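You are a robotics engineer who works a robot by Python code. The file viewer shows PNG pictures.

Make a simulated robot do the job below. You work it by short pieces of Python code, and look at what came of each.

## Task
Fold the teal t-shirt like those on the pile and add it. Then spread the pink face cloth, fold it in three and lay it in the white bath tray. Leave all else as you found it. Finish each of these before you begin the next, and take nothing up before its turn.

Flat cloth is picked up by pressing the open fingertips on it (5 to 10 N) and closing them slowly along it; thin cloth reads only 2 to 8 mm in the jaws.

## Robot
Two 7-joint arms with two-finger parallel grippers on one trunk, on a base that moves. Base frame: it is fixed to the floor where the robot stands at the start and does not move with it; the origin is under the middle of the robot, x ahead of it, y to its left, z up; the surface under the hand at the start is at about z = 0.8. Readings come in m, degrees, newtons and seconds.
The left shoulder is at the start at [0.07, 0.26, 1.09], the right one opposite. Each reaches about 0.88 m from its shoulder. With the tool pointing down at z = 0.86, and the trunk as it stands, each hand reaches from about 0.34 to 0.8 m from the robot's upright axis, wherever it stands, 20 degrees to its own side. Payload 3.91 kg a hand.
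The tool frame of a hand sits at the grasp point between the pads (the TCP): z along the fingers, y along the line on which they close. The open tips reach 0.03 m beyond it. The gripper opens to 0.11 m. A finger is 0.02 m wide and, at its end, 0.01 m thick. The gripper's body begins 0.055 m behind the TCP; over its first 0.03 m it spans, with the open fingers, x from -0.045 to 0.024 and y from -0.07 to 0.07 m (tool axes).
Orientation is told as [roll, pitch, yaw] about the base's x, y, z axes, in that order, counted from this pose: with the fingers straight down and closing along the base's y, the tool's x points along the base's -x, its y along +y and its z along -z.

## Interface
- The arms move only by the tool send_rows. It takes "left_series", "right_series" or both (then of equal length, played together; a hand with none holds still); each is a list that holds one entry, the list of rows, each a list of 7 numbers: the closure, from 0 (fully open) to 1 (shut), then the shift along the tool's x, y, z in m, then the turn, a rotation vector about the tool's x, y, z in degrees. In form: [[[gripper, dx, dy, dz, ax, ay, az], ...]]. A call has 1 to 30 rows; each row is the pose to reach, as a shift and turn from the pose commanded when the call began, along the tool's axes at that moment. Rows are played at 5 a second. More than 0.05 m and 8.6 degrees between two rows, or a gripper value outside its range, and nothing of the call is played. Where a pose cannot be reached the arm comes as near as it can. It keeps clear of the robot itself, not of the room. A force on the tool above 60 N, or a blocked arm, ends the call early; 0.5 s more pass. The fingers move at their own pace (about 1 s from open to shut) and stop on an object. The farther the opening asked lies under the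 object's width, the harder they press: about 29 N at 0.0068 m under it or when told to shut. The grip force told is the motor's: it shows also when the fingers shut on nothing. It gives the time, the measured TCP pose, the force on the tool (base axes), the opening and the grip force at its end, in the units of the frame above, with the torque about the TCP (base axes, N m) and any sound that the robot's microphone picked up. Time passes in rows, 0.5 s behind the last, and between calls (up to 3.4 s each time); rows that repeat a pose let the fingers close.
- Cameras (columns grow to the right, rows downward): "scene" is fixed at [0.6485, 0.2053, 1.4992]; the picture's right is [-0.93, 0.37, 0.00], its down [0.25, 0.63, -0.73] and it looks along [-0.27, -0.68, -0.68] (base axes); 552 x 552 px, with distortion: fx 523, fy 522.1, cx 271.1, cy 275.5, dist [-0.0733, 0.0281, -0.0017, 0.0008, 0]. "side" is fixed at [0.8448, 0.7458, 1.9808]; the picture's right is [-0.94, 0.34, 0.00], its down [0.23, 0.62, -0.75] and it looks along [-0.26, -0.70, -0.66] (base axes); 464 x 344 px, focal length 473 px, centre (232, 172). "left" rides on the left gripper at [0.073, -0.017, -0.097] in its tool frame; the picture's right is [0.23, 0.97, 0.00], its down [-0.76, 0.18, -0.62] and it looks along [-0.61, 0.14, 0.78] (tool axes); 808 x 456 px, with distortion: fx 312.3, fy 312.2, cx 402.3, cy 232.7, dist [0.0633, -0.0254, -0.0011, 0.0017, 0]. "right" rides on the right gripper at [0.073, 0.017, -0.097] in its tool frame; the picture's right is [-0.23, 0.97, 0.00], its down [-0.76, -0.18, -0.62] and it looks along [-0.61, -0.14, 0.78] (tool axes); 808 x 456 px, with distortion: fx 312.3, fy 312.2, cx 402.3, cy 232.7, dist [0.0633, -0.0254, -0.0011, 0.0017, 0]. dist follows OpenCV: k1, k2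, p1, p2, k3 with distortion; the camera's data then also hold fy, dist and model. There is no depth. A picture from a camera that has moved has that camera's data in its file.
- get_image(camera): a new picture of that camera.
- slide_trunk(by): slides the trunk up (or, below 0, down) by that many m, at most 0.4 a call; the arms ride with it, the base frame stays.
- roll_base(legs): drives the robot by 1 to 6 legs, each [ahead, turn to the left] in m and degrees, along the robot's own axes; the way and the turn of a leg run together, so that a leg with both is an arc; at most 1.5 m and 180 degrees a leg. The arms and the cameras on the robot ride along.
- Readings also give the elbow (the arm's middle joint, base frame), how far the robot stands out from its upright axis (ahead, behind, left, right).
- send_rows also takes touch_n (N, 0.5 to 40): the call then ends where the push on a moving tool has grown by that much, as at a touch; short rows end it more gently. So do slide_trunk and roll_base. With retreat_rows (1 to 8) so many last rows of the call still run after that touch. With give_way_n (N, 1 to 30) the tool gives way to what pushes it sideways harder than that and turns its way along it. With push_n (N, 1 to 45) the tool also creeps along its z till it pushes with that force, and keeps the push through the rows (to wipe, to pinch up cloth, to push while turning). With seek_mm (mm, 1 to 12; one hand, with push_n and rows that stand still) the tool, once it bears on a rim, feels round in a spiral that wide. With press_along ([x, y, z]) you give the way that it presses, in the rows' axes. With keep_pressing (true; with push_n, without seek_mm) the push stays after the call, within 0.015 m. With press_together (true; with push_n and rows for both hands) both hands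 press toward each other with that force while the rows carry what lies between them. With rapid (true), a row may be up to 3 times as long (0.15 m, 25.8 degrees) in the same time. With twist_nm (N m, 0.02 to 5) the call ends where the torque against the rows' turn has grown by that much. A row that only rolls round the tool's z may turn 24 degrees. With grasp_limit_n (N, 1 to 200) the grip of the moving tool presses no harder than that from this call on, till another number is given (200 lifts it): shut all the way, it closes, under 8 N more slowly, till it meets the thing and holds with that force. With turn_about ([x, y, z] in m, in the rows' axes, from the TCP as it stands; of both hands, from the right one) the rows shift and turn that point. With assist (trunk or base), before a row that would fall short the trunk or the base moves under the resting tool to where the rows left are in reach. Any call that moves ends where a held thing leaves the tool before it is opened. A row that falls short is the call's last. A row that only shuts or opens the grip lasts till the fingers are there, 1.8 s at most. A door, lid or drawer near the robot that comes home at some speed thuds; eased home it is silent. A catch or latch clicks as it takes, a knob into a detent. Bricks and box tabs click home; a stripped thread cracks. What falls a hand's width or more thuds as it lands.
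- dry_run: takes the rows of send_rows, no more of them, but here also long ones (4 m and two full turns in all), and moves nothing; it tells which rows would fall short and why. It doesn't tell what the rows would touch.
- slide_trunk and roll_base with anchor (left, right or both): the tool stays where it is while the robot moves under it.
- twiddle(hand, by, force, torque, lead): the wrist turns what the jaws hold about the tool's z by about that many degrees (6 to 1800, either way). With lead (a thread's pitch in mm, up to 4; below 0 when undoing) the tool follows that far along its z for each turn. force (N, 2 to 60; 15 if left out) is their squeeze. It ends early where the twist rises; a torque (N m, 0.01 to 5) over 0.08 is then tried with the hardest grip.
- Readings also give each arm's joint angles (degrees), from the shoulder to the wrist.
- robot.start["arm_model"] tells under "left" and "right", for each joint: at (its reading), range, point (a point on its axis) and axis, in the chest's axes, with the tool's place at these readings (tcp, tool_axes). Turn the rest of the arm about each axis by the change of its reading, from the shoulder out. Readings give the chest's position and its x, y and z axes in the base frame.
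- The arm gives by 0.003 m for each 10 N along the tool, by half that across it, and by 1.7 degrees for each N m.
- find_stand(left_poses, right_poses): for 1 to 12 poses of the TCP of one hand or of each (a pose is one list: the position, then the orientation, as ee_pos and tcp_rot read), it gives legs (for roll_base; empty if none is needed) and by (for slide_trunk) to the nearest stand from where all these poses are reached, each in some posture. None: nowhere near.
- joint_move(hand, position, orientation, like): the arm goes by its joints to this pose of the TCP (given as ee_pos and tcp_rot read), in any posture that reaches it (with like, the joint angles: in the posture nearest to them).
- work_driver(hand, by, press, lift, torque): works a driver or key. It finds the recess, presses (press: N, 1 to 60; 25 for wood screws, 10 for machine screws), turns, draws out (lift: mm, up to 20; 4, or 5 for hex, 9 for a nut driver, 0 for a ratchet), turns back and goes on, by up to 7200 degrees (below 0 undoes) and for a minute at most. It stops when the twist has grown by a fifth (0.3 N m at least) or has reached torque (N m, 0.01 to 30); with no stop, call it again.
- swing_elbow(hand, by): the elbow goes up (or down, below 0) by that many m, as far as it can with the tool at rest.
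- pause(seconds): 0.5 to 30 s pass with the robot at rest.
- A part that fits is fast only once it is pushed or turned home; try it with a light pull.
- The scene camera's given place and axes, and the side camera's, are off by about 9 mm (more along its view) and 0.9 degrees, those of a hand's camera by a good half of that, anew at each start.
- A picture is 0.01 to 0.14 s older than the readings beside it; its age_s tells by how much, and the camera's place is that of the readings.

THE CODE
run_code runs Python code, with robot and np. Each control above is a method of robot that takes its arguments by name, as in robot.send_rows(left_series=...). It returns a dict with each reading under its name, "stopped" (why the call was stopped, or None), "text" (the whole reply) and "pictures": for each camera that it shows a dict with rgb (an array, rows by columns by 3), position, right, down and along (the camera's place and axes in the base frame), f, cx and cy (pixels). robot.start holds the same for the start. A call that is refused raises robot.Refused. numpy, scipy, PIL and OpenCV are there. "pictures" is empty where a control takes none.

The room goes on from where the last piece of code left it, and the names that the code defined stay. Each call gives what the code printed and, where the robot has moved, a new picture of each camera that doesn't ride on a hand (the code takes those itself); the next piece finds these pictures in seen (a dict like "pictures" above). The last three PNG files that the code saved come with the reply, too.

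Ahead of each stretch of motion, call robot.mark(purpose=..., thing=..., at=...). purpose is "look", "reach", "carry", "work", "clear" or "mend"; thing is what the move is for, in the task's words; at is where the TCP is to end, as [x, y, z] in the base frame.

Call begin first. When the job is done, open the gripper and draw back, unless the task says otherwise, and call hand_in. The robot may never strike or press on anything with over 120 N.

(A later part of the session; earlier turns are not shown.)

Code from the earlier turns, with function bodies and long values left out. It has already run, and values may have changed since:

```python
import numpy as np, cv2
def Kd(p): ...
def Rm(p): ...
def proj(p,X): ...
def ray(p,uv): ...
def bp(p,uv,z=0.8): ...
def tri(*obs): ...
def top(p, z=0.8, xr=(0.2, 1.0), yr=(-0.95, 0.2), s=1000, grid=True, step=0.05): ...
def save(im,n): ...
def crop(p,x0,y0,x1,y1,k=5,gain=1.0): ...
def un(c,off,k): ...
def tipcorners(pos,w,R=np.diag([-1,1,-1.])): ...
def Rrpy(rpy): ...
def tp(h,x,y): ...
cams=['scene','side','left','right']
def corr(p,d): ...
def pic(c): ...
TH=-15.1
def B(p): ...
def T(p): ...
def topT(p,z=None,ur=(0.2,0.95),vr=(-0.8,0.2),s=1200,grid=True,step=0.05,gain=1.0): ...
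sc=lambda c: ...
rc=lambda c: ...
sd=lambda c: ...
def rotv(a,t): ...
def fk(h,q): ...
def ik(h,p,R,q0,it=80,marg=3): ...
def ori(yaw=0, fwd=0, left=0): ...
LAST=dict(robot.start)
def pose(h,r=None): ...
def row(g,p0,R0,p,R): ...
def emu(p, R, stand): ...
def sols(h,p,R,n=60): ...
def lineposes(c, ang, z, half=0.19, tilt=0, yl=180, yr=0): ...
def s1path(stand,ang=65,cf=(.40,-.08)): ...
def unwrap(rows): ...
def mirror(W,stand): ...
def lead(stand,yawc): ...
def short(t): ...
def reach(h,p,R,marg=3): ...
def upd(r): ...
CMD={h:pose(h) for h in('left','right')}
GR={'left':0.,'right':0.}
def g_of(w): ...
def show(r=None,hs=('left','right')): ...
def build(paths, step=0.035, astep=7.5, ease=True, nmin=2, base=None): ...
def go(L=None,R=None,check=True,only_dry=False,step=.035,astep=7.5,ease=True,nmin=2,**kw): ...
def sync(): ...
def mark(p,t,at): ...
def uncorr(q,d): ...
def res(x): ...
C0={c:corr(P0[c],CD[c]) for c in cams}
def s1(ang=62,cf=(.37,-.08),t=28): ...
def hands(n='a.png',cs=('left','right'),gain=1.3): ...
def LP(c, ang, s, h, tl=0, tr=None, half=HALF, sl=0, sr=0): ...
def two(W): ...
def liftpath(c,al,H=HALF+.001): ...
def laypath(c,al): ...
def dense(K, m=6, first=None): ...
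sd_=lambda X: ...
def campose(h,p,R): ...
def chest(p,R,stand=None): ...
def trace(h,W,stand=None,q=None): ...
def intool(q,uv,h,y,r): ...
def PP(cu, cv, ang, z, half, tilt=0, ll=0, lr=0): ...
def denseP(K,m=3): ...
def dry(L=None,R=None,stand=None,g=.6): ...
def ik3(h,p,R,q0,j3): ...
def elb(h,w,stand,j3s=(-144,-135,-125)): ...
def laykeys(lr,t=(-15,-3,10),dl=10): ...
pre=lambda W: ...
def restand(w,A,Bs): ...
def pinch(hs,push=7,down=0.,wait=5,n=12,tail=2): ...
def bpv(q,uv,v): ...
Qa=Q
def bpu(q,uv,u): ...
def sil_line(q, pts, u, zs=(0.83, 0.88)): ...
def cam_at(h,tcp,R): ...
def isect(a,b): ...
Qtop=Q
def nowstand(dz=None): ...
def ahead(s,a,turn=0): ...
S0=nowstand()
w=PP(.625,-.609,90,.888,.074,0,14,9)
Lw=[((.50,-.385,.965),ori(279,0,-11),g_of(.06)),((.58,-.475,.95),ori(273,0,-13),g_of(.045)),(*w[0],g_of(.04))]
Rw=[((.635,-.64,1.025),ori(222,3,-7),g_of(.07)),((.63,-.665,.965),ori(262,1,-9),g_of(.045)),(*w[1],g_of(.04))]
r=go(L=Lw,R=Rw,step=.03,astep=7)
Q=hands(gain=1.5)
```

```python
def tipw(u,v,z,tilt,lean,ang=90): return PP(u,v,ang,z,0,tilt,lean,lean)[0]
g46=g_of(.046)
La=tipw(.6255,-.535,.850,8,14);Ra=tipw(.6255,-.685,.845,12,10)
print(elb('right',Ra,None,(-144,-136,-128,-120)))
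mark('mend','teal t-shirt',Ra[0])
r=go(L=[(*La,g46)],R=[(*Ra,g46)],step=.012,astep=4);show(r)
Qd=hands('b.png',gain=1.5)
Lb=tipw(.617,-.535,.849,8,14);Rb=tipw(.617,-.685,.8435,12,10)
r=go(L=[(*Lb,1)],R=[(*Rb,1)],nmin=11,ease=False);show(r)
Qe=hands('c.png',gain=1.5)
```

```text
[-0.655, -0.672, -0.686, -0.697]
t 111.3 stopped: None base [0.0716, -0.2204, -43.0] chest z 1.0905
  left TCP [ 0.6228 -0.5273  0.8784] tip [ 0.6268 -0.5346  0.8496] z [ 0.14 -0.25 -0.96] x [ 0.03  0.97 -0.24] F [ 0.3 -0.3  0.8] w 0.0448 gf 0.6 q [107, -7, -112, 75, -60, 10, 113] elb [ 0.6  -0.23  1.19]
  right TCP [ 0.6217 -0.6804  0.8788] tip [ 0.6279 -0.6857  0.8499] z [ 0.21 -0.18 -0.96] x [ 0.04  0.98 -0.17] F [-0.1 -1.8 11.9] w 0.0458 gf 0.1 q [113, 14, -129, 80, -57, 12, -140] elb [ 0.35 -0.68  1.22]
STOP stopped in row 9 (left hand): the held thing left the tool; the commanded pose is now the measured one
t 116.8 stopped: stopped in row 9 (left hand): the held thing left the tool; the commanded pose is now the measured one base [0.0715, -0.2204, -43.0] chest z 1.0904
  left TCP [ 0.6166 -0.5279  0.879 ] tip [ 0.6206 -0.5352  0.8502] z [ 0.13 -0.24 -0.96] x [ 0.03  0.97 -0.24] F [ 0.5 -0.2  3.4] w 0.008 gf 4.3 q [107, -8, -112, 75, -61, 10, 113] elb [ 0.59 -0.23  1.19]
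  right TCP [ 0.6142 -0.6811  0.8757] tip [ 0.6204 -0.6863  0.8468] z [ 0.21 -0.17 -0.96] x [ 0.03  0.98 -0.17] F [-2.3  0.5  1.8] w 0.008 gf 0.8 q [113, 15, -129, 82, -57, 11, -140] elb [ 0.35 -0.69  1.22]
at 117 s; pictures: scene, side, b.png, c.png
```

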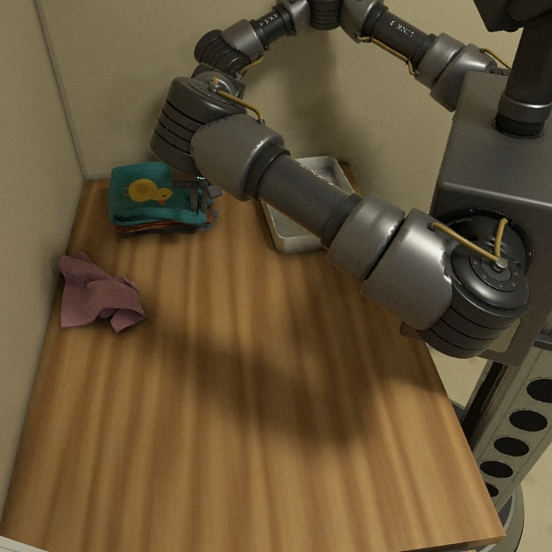

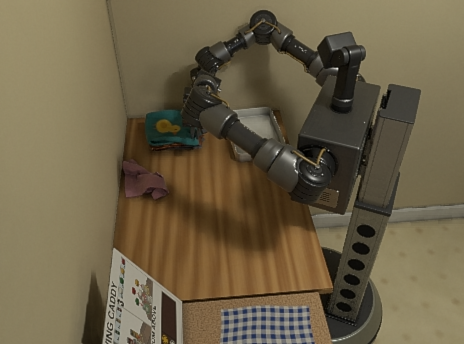

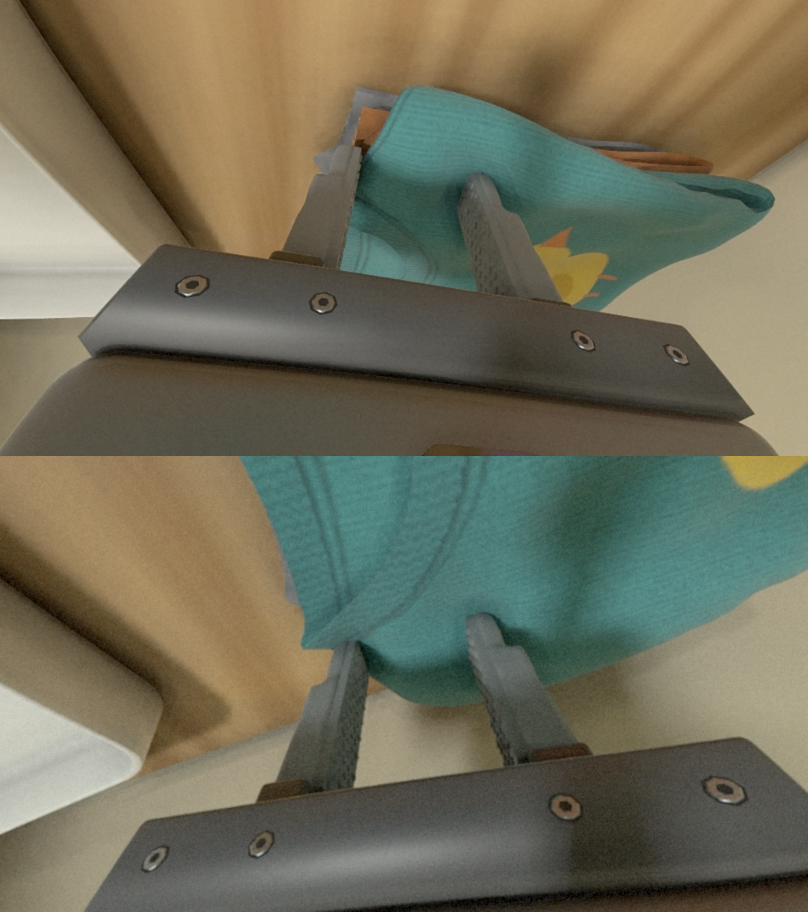

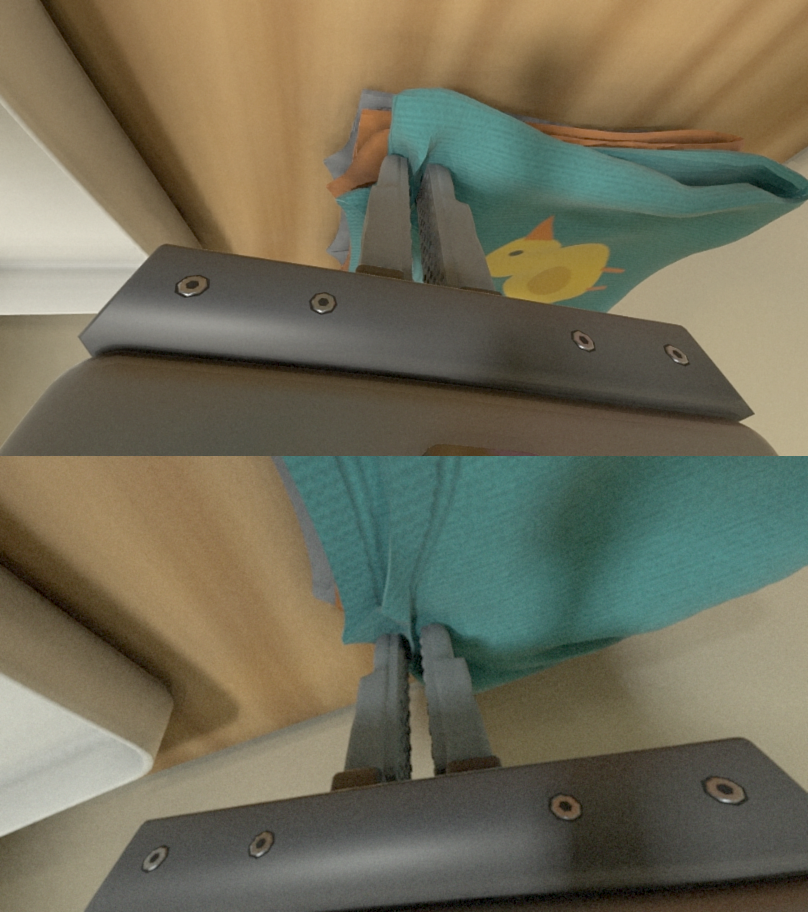

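```python
r=upd(robot.swing_elbow(hand='right',by=.025));show(r,['right']);sync()
GR['left']=GR['right']=g_of(.008)
r=upd(robot.send_rows(left_series=[[[1,0,0,0,0,0,0]]],right_series=[[[1,0,0,0,0,0,0]]]));GR['left']=GR['right']=1.;sync();show(r)
Q=hands(gain=1.5);Q['scene']=pic('scene');Q['side']=pic('side')
save(crop(Q['scene'],95,145,235,245,9,1.7),'b.png')
```

```text
t 117.5 stopped: None base [0.0715, -0.2204, -43.0] chest z 1.0901
  right TCP [ 0.6141 -0.681   0.8757] tip [ 0.6202 -0.6862  0.8468] z [ 0.2  -0.17 -0.96] x [ 0.03  0.98 -0.17] F [-1.2 -0.4  2.6] w 0.008 gf 0.7 q [117, 12, -138, 84, -49, 14, -135] elb [ 0.35 -0.67  1.24]
t 122.7 stopped: None base [0.0715, -0.2204, -43.0] chest z 1.0901
  left TCP [ 0.6161 -0.5279  0.8792] tip [ 0.6201 -0.5352  0.8504] z [ 0.13 -0.24 -0.96] x [ 0.03  0.97 -0.24] F [ 0.5 -0.5  3. ] w 0.008 gf 3.5 q [107, -8, -112, 75, -61, 10, 113] elb [ 0.59 -0.23  1.19]
  right TCP [ 0.6136 -0.6816  0.8757] tip [ 0.6198 -0.6868  0.8468] z [ 0.21 -0.18 -0.96] x [ 0.03  0.98 -0.17] F [-1.8  0.1  2. ] w 0.0022 gf 18.2 q [117, 12, -138, 84, -49, 14, -135] elb [ 0.35 -0.67  1.24]
at 123 s; pictures: scene, side, a.png, b.png
```

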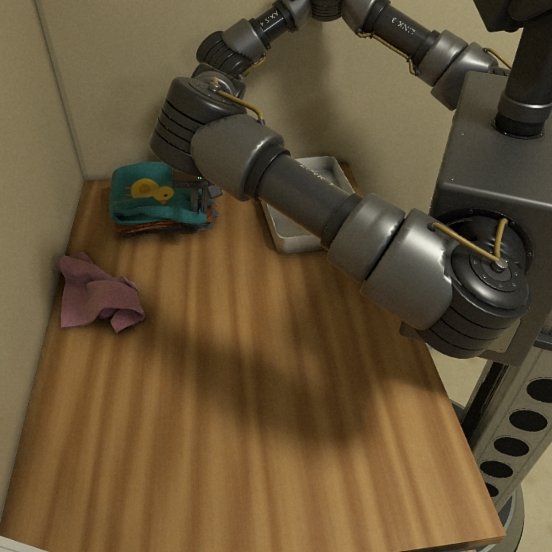

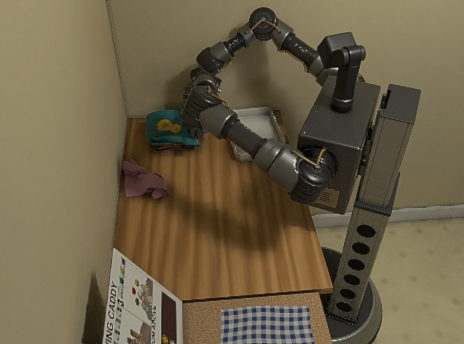

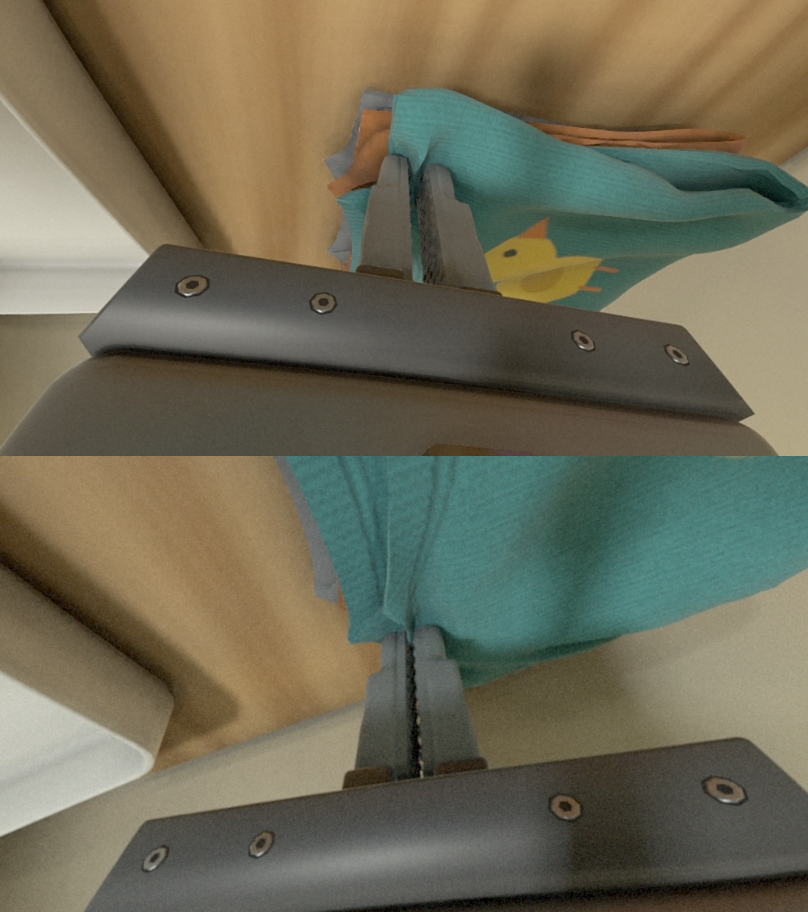

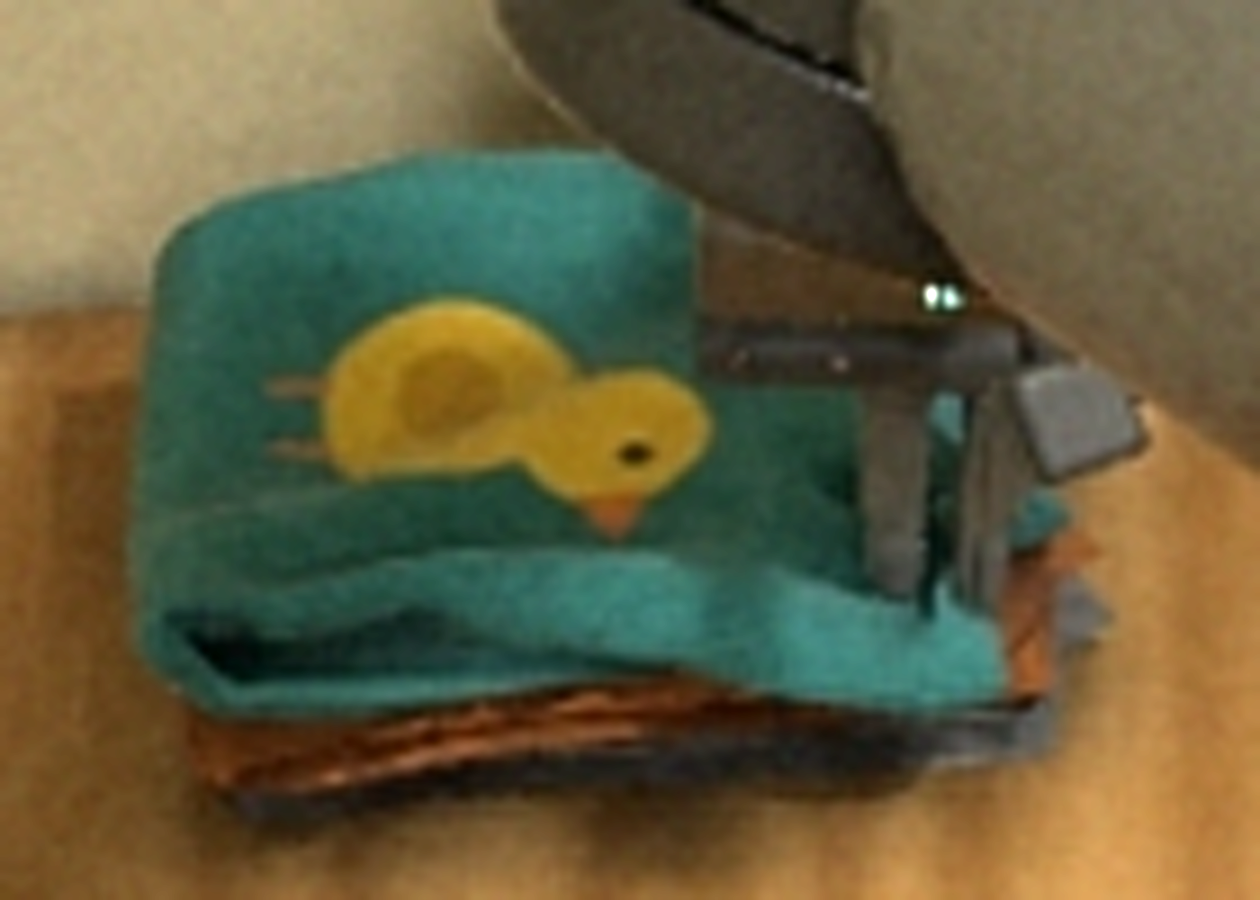

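```python
Lc=tipw(.632,-.536,.90,5,16);Rc=tipw(.632,-.684,.897,5,12)
r=go(L=[(*Lc,1)],R=[(*Rc,1)],step=.008);show(r)
Q=hands(gain=1.5);Q['scene']=pic('scene');Q['side']=pic('side')
save(crop(Q['scene'],95,145,235,245,9,1.7),'b.png')
```

```text
t 124.8 stopped: None base [0.0715, -0.2204, -43.0] chest z 1.0908
  left TCP [ 0.6302 -0.5282  0.9276] tip [ 0.6328 -0.5364  0.8989] z [ 0.08 -0.27 -0.96] x [ 0.02  0.96 -0.27] F [ 0.2 -0.6 -0.2] w 0.0042 gf 27.2 q [111, -5, -109, 73, -61, 16, 110] elb [ 0.6  -0.22  1.21]
  right TCP [ 0.6306 -0.6777  0.9253] tip [ 0.6331 -0.6839  0.8961] z [ 0.08 -0.21 -0.97] x [ 0.02  0.98 -0.21] F [-1.3  0.7 -1.2] w 0.0022 gf 18.0 q [116, 7, -131, 69, -66, 24, -147] elb [ 0.37 -0.64  1.24]
at 125 s; pictures: scene, side, a.png, b.png
```

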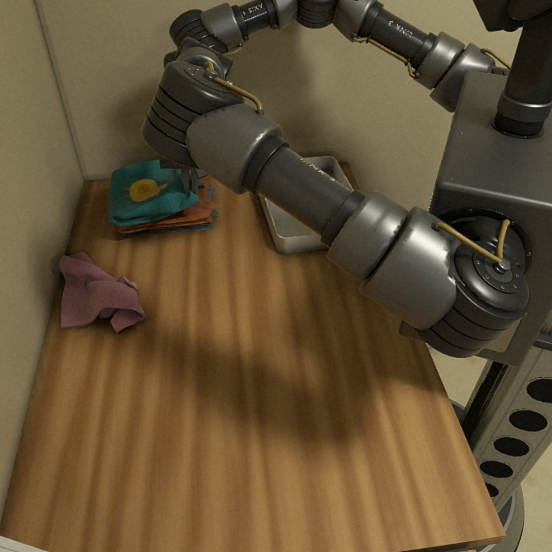

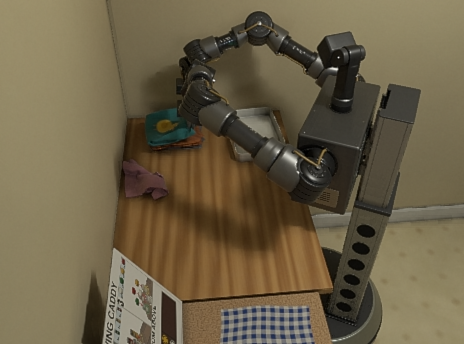

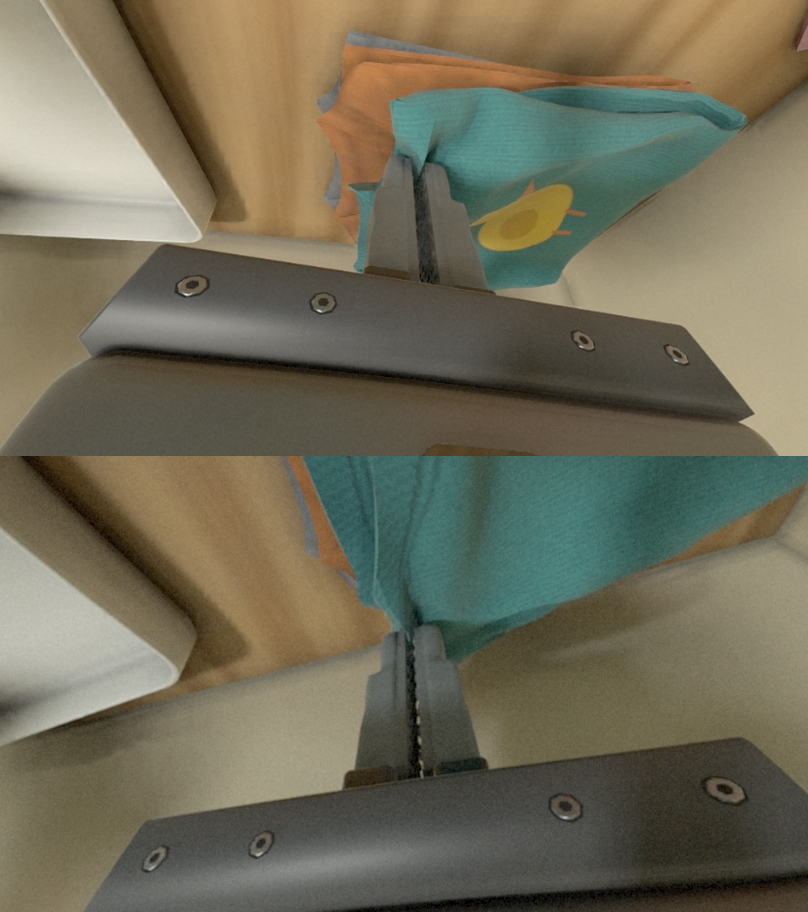

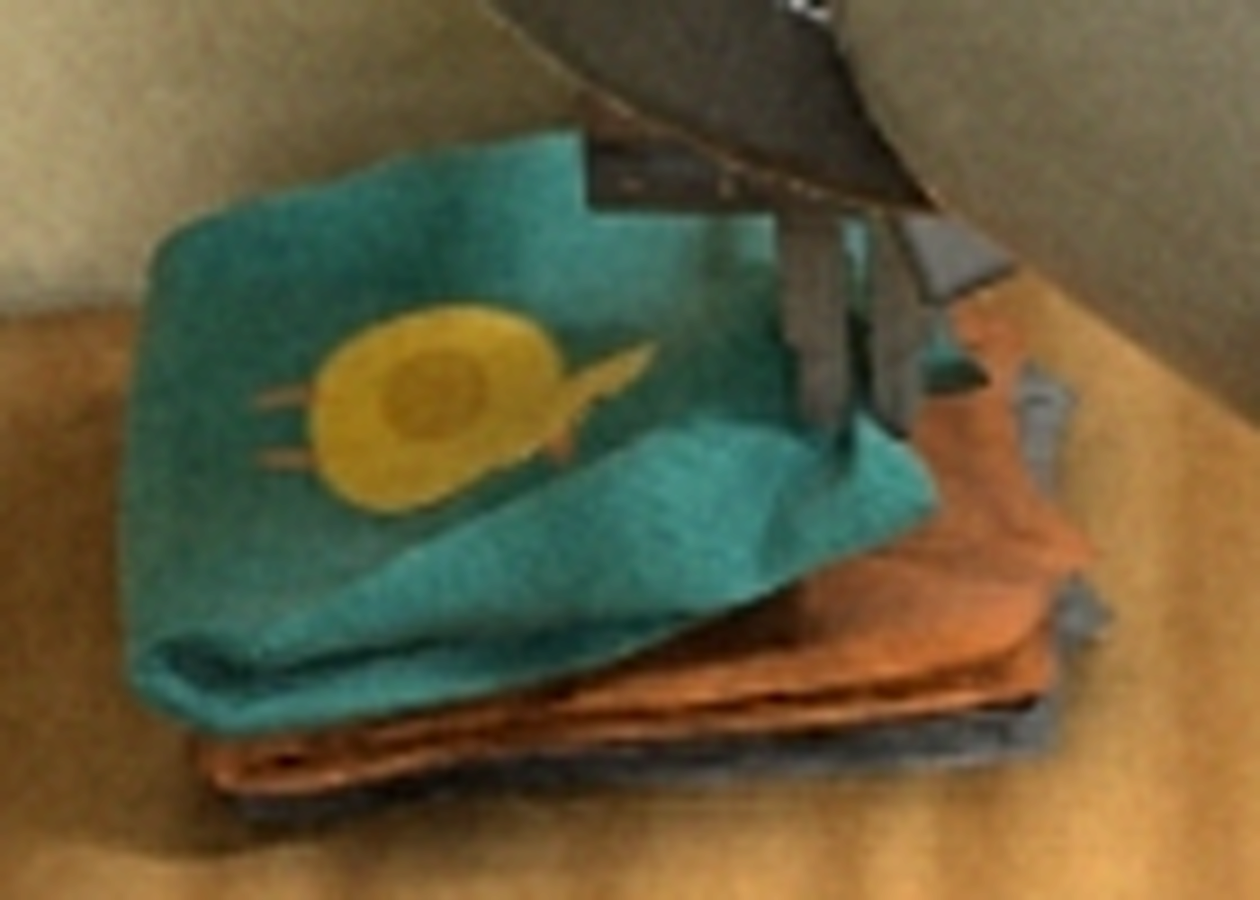

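```python
H3=.074
K=[(.633,-.610,90,.898,H3,5,16,12),(.665,-.608,90,.97,H3,12,18,13),(.69,-.60,90,1.04,H3,20,20,14),(.69,-.59,89,1.085,H3,24,20,14)]
print([elb('right',PP(*k)[1],None,(-144,-136,-128,-120)) for k in K[1:]])
W=denseP(K)
mark('mend','teal t-shirt',W[-1][1][0]+[0,0,.2])
r=go(**two(W),step=.018,astep=4)
if r and not r['stopped']:
    show(r);Qm={c:pic(c) for c in cams};save(np.hstack([crop(Qm['scene'],70,100,240,250,5,1.6),cv2.resize(Qm['left']['rgb'],(1329,750))]),'c.png')
    r=upd(robot.slide_trunk(by=.21));sync();show(r)
Q=hands(gain=1.5);Q['scene']=pic('scene');Q['side']=pic('side')
save(crop(Q['scene'],70,20,260,250,5,1.6),'b.png')
```

```text
[[-0.602, -0.615, -0.626, -0.635], [-0.587, -0.601, -0.612, -0.621], [-0.578, -0.593, -0.605, -0.615]]
t 128.3 stopped: None base [0.0715, -0.2204, -43.0] chest z 1.09
  left TCP [ 0.6805 -0.5061  1.1101] tip [ 0.6919 -0.5165  1.0844] z [ 0.38 -0.35 -0.86] x [ 0.16  0.94 -0.31] F [ 0.1 -0.8 -0.4] w 0.004 gf 26.3 q [129, -2, -109, 72, -67, 16, 102] elb [ 0.56 -0.17  1.32]
  right TCP [ 0.6784 -0.657   1.1107] tip [ 0.6899 -0.6644  1.084 ] z [ 0.39 -0.25 -0.89] x [ 0.11  0.97 -0.22] F [-1.2  0.5 -1.5] w 0.0022 gf 17.9 q [130, 5, -126, 63, -66, 26, -145] elb [ 0.33 -0.61  1.32]
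t 133.1 stopped: None base [0.0716, -0.2204, -43.0] chest z 1.3002
  left TCP [ 0.6812 -0.5061  1.3187] tip [ 0.6925 -0.5165  1.2929] z [ 0.38 -0.35 -0.86] x [ 0.16  0.94 -0.31] F [ 0.1 -0.8 -0.4] w 0.004 gf 26.0 q [130, -2, -109, 73, -66, 17, 102] elb [ 0.56 -0.18  1.53]
  right TCP [ 0.679  -0.6569  1.3198] tip [ 0.6905 -0.6642  1.2931] z [ 0.38 -0.24 -0.89] x [ 0.11  0.97 -0.22] F [-0.7  0.1 -2.1] w 0.0022 gf 18.5 q [130, 5, -126, 64, -66, 26, -145] elb [ 0.33 -0.61  1.53]
at 135 s; pictures: scene, side, a.png, b.png
```

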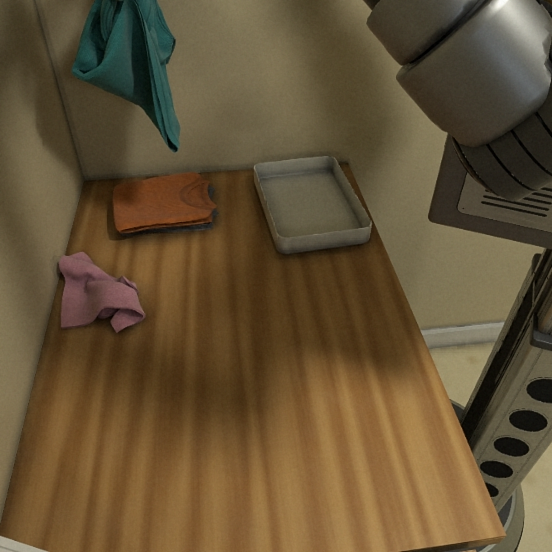

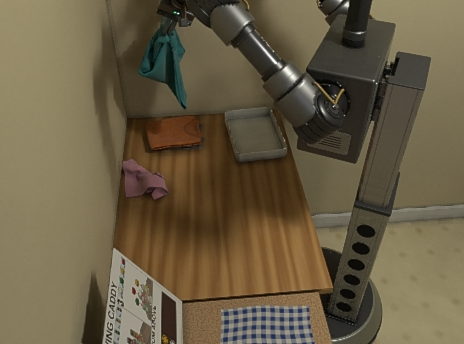

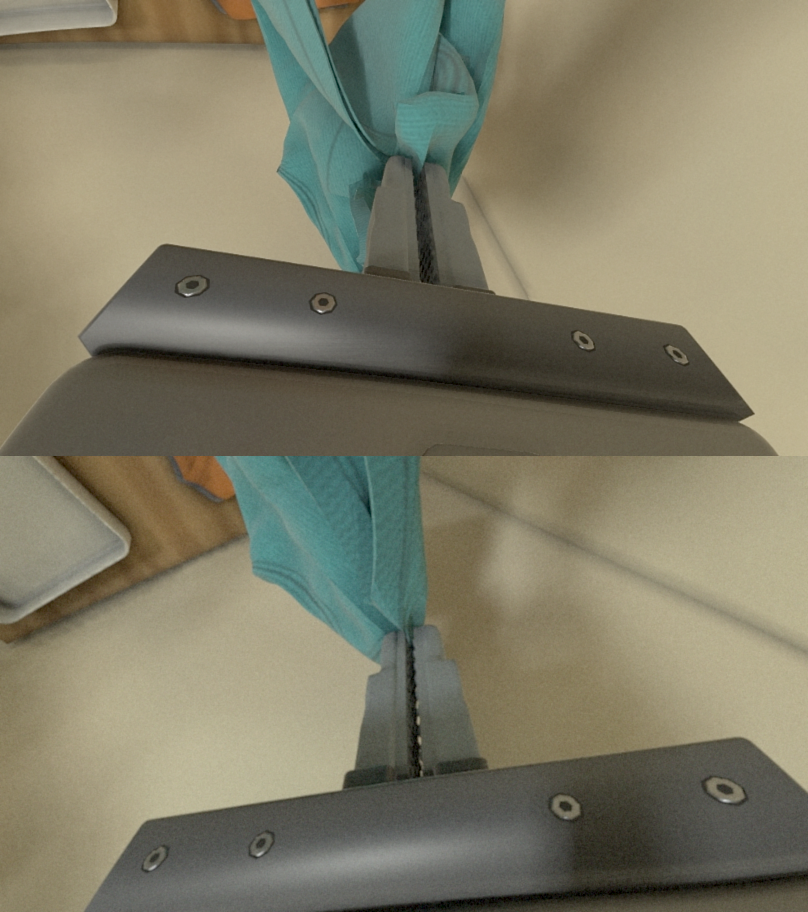

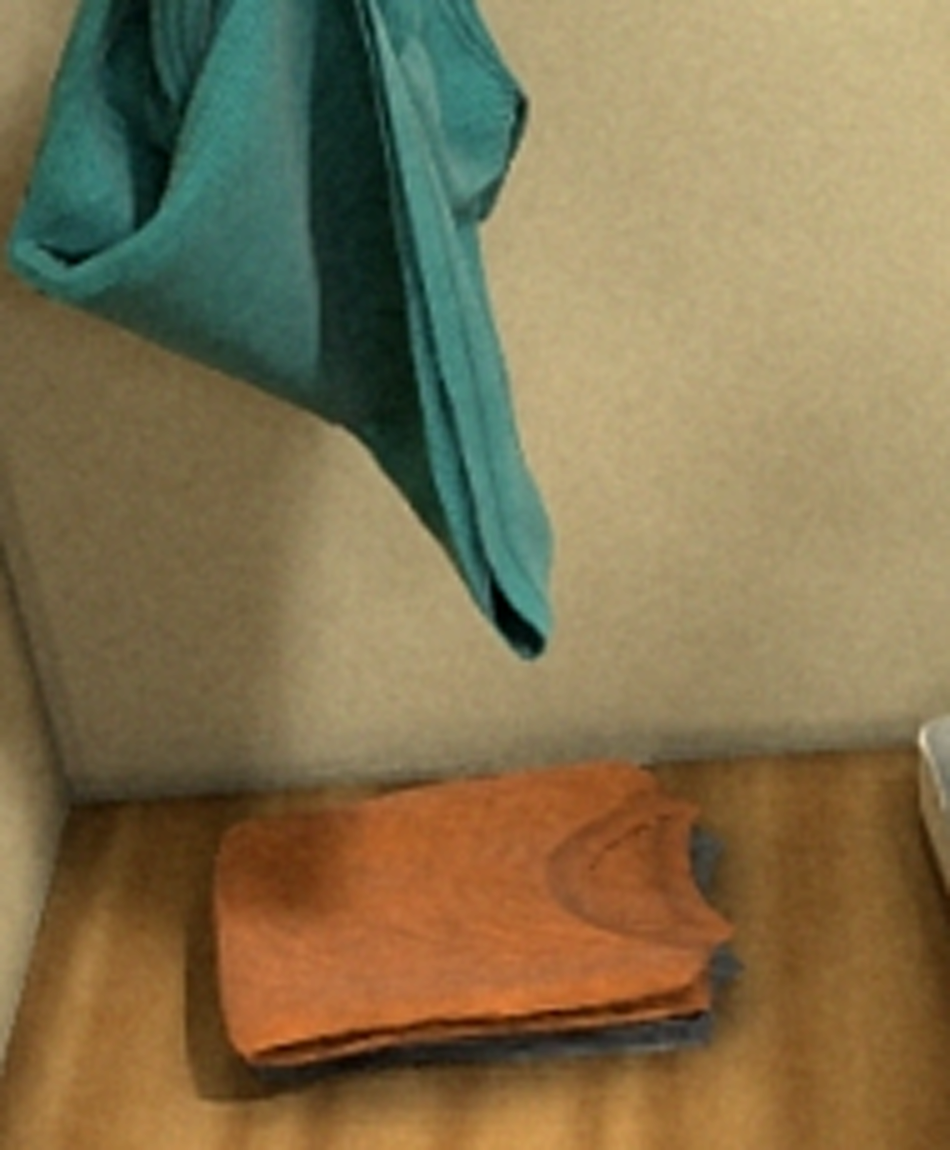

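```python
for nm,a,b in [('low corner',(176.5,151),(185.5,109)),('fold',(72,70),(137,70)),('bulge',(175,40),(185,50))]:
    X,e=tri((Q['scene'],a),(Q['side'],b));print(nm,T(X).round(3),np.round(e,4))
save(np.hstack([topT(Q['scene'],z=.838,ur=(.5,.9),vr=(-.8,-.45),s=1600,gain=1.5),topT(C0['scene'],z=.838,ur=(.5,.9),vr=(-.8,-.45),s=1600,gain=1.5)]),'a.png')
save(np.hstack([crop(Q['side'],120,0,220,120,8,1.6),crop(Q['scene'],55,0,200,160,6,1.6)]),'b.png')
save(np.hstack([crop(Qm['scene'],70,100,240,250,5,1.6),cv2.resize(Qm['left']['rgb'],(1329,750))]),'c.png')
```

```text
low corner [ 0.647 -0.499  1.006] [0.0007 0.0007]
fold [ 0.804 -0.524  1.158] [0. 0.]
bulge [ 0.637 -0.68   1.145] [0.0004 0.0004]
at 135 s; pictures: a.png, b.png
```

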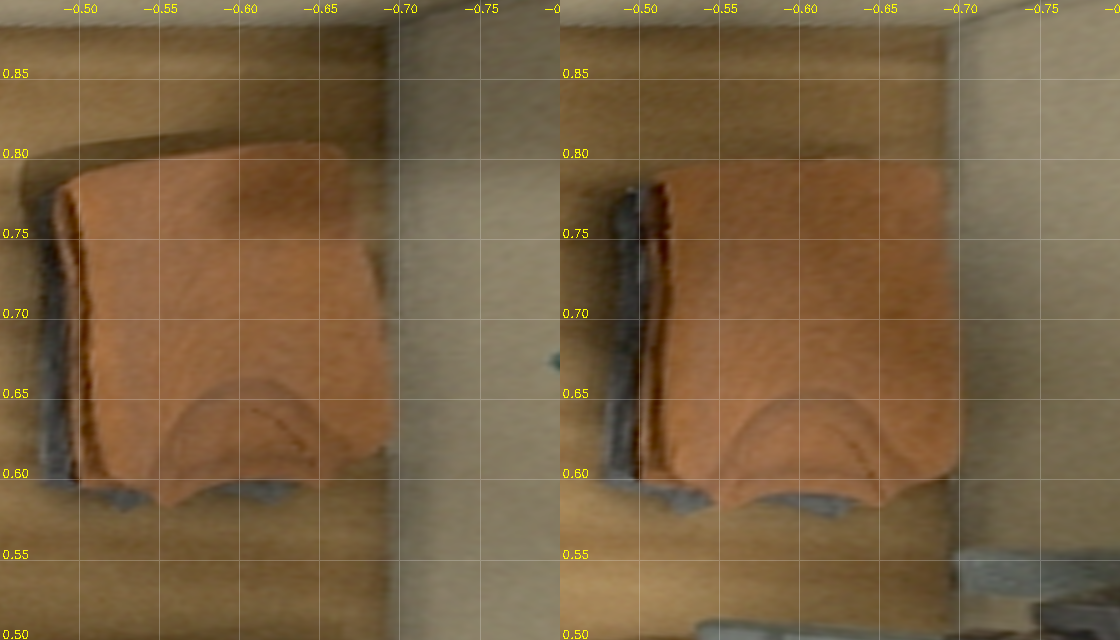

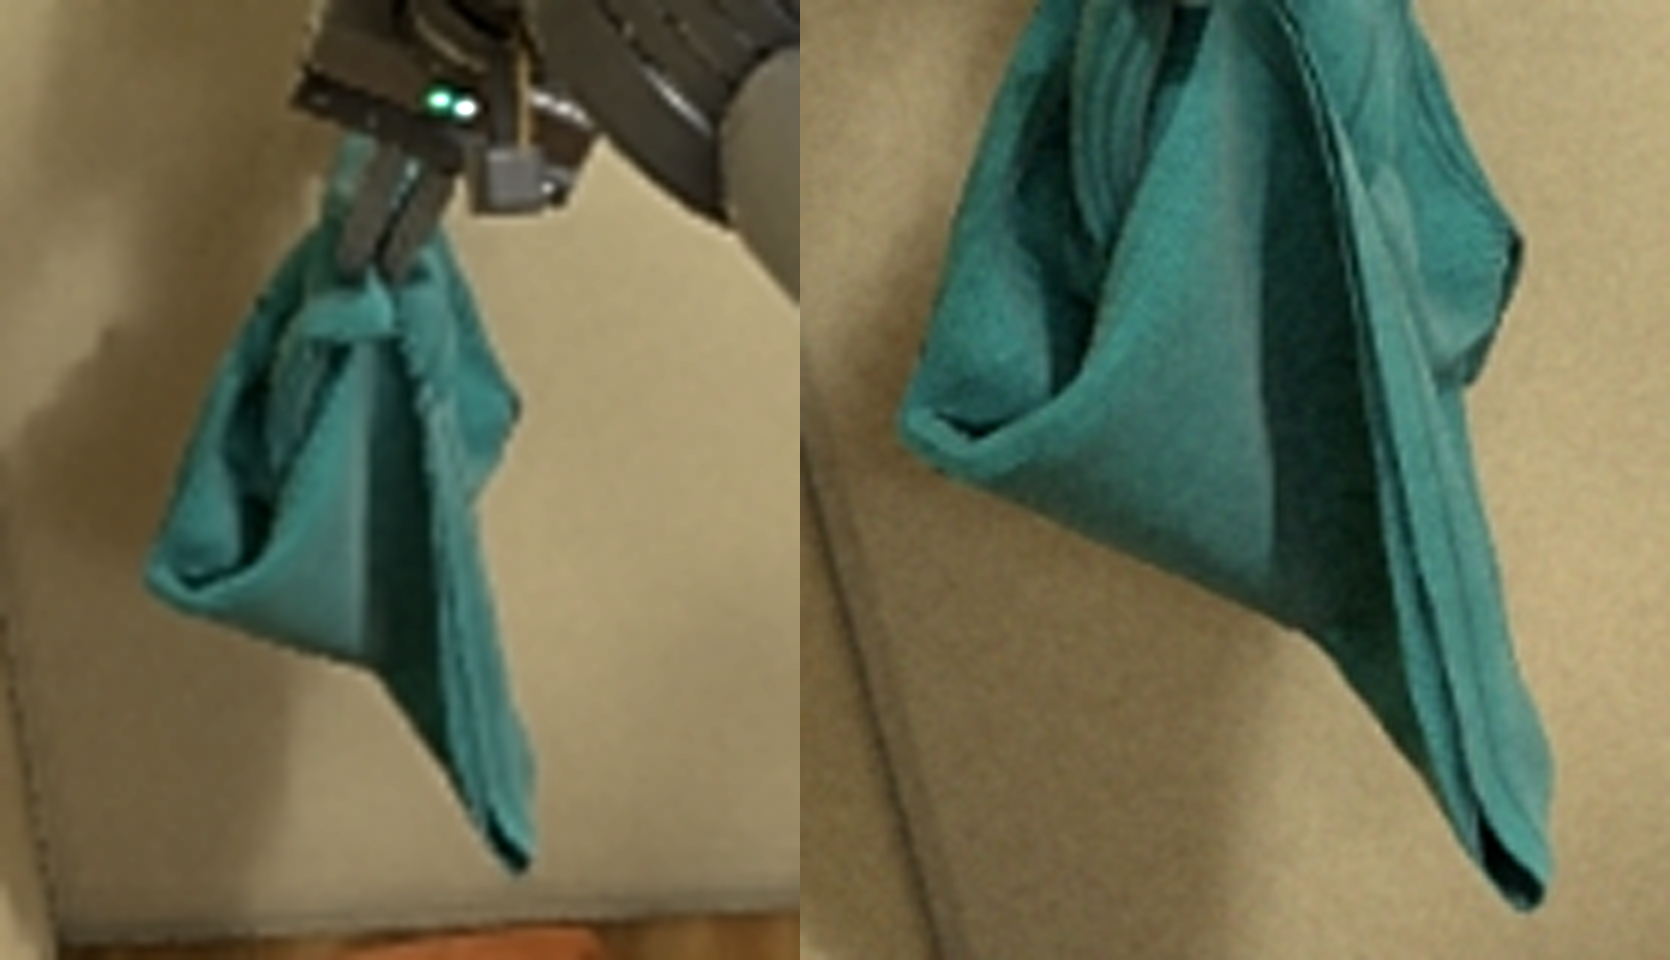

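```python
mark('mend','teal t-shirt',(.53,-.31,.87))
r=upd(robot.roll_base(legs=[[-.155,0],[0,34]]));sync();show(r);print(np.round(nowstand(),3))
Q={c:pic(c) for c in cams}
def midpose():
    pl,Rl=CMD['left'];pr,Rr=CMD['right'];tl=pl+.03*Rl[:,2];tr=pr+.03*Rr[:,2];cm=(tl+tr)/2
    return cm[0],cm[1],np.degrees(np.arctan2(*(tl-tr)[[1,0]])),cm[2],np.linalg.norm(tl-tr)/2
m=midpose();print(np.round(m,3))
K=[(*m,24,20,14),(.56,-.05,108,1.20,H3,12,14,6),(.47,-.01,98,1.10,H3,3,10,0),(.475,-.05,96,1.07,H3,0,10,0),(.495,-.12,95,1.01,H3,0,10,0),(.52,-.20,95,.92,H3,0,10,0),(.535,-.255,95,.855,H3,0,10,0)]
W=denseP(K);go(**two(W),only_dry=True)
```

```text
t 138.3 stopped: None base [-0.0325, -0.1162, -8.2] chest z 1.3003
  left TCP [ 0.6231 -0.0652  1.3197] tip [ 0.6384 -0.0674  1.294 ] z [ 0.51 -0.07 -0.86] x [-0.4   0.86 -0.31] F [ 0.6 -0.7 -0.4] w 0.004 gf 25.8 q [130, -2, -109, 73, -66, 17, 102] elb [0.33 0.14 1.53]
  right TCP [ 0.7074 -0.1905  1.3205] tip [ 0.7212 -0.19    1.2938] z [ 0.46  0.02 -0.89] x [-0.46  0.86 -0.22] F [-1.1  0.9 -1.1] w 0.0022 gf 18.3 q [130, 5, -126, 63, -65, 26, -145] elb [ 0.39 -0.35  1.53]
[-6.00e-03 -1.21e-01  6.90e+00  2.10e-01]
[ 6.80000e-01 -1.29000e-01  1.24033e+02  1.29400e+00  7.40000e-02]
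rows 23 DRY: every row is in reach
at 140 s; pictures: scene, side
```

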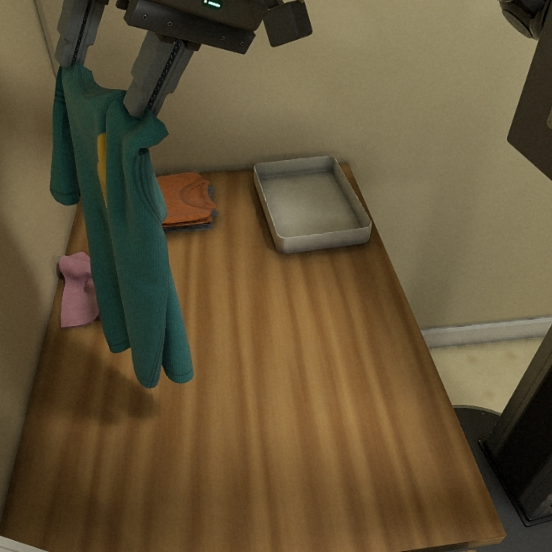

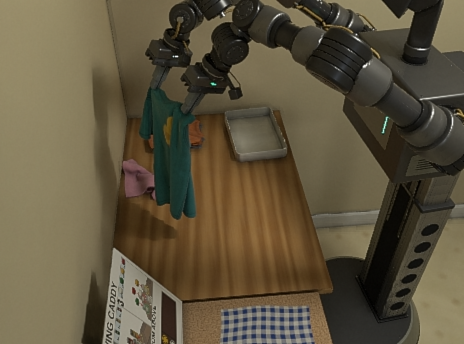

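```python
Q={c:pic(c) for c in cams}
save(np.hstack([crop(Q['scene'],30,40,220,400,3,1.7),crop(Q['side'],125,70,215,230,7,1.7)[:1080]]),'a.png')
save(np.vstack([np.clip(255*(Q[c]['rgb']/255.)**(1/1.4),0,255).astype(np.uint8) for c in('left','right')]),'b.png')
for nm,a,b in [('hem1',(181,382),(190,218)),('hem2',(148,387),(176,220)),('hem3',(116,352),(162,205)),('sleeve',(66,205),(145,138))]:
    X,e=tri((Q['scene'],a),(Q['side'],b));print(nm,T(X).round(3),np.round(e,4))
```

```text
hem1 [ 0.65  -0.068  0.891] [0.0006 0.0006]
hem2 [ 0.694 -0.061  0.894] [0.0005 0.0005]
hem3 [ 0.735 -0.105  0.921] [0.0016 0.0016]
sleeve [ 0.768 -0.194  1.115] [0.0012 0.0012]
at 143 s; pictures: a.png, b.png
```

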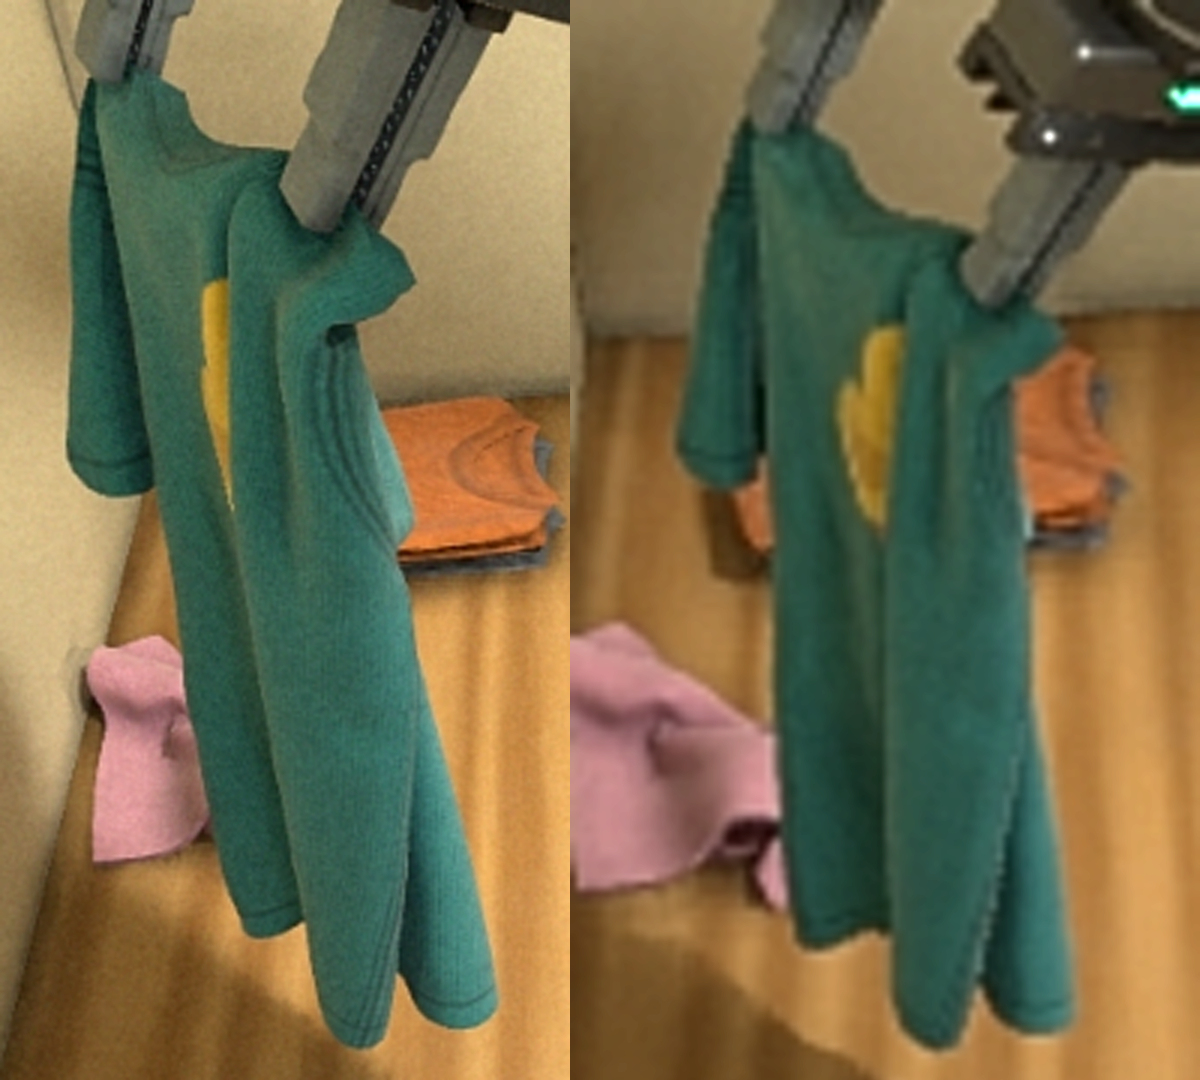

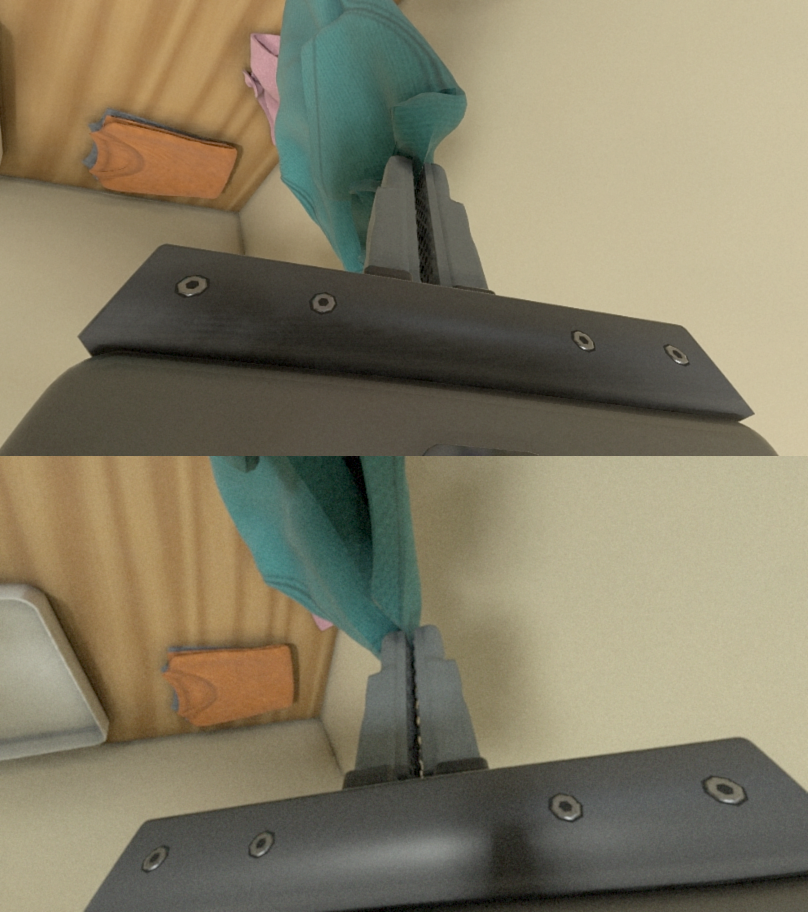

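```python
m=midpose()
K=[(*m,24,20,14),(.53,-.04,88,1.275,H3,14,14,6),(.385,.015,52,1.222,H3,4,9,-2),(.415,-.025,48,1.175,H3,0,9,-2),(.46,-.10,45,1.085,H3,0,9,-2),(.49,-.185,45,.995,H3,0,9,-2),(.54,-.17,55,.94,H3,0,9,-2),(.61,-.125,68,.875,H3,3,9,-2),(.645,-.105,75,.835,H3,6,9,-2)]
W=denseP(K)
mark('mend','teal t-shirt',W[-1][1][0])
r=go(**two(W),step=.024,astep=5)
if r: show(r)
Q=hands(gain=1.3);Q['scene']=pic('scene');Q['side']=pic('side')
save(np.hstack([topT(Q[c],z=.805,ur=(.22,.82),vr=(-.45,.17),s=1100,gain=1.3) for c in('scene','side')]),'c.png')
```

```text
rows 48 DRY: left hand would fall short: row 30 (row 30: joint 3 at its end ; short by 0.021 m and 3.0 degrees; another posture of the arm reaches the last pose; )
at 143 s; pictures: scene, side, a.png, c.png
```

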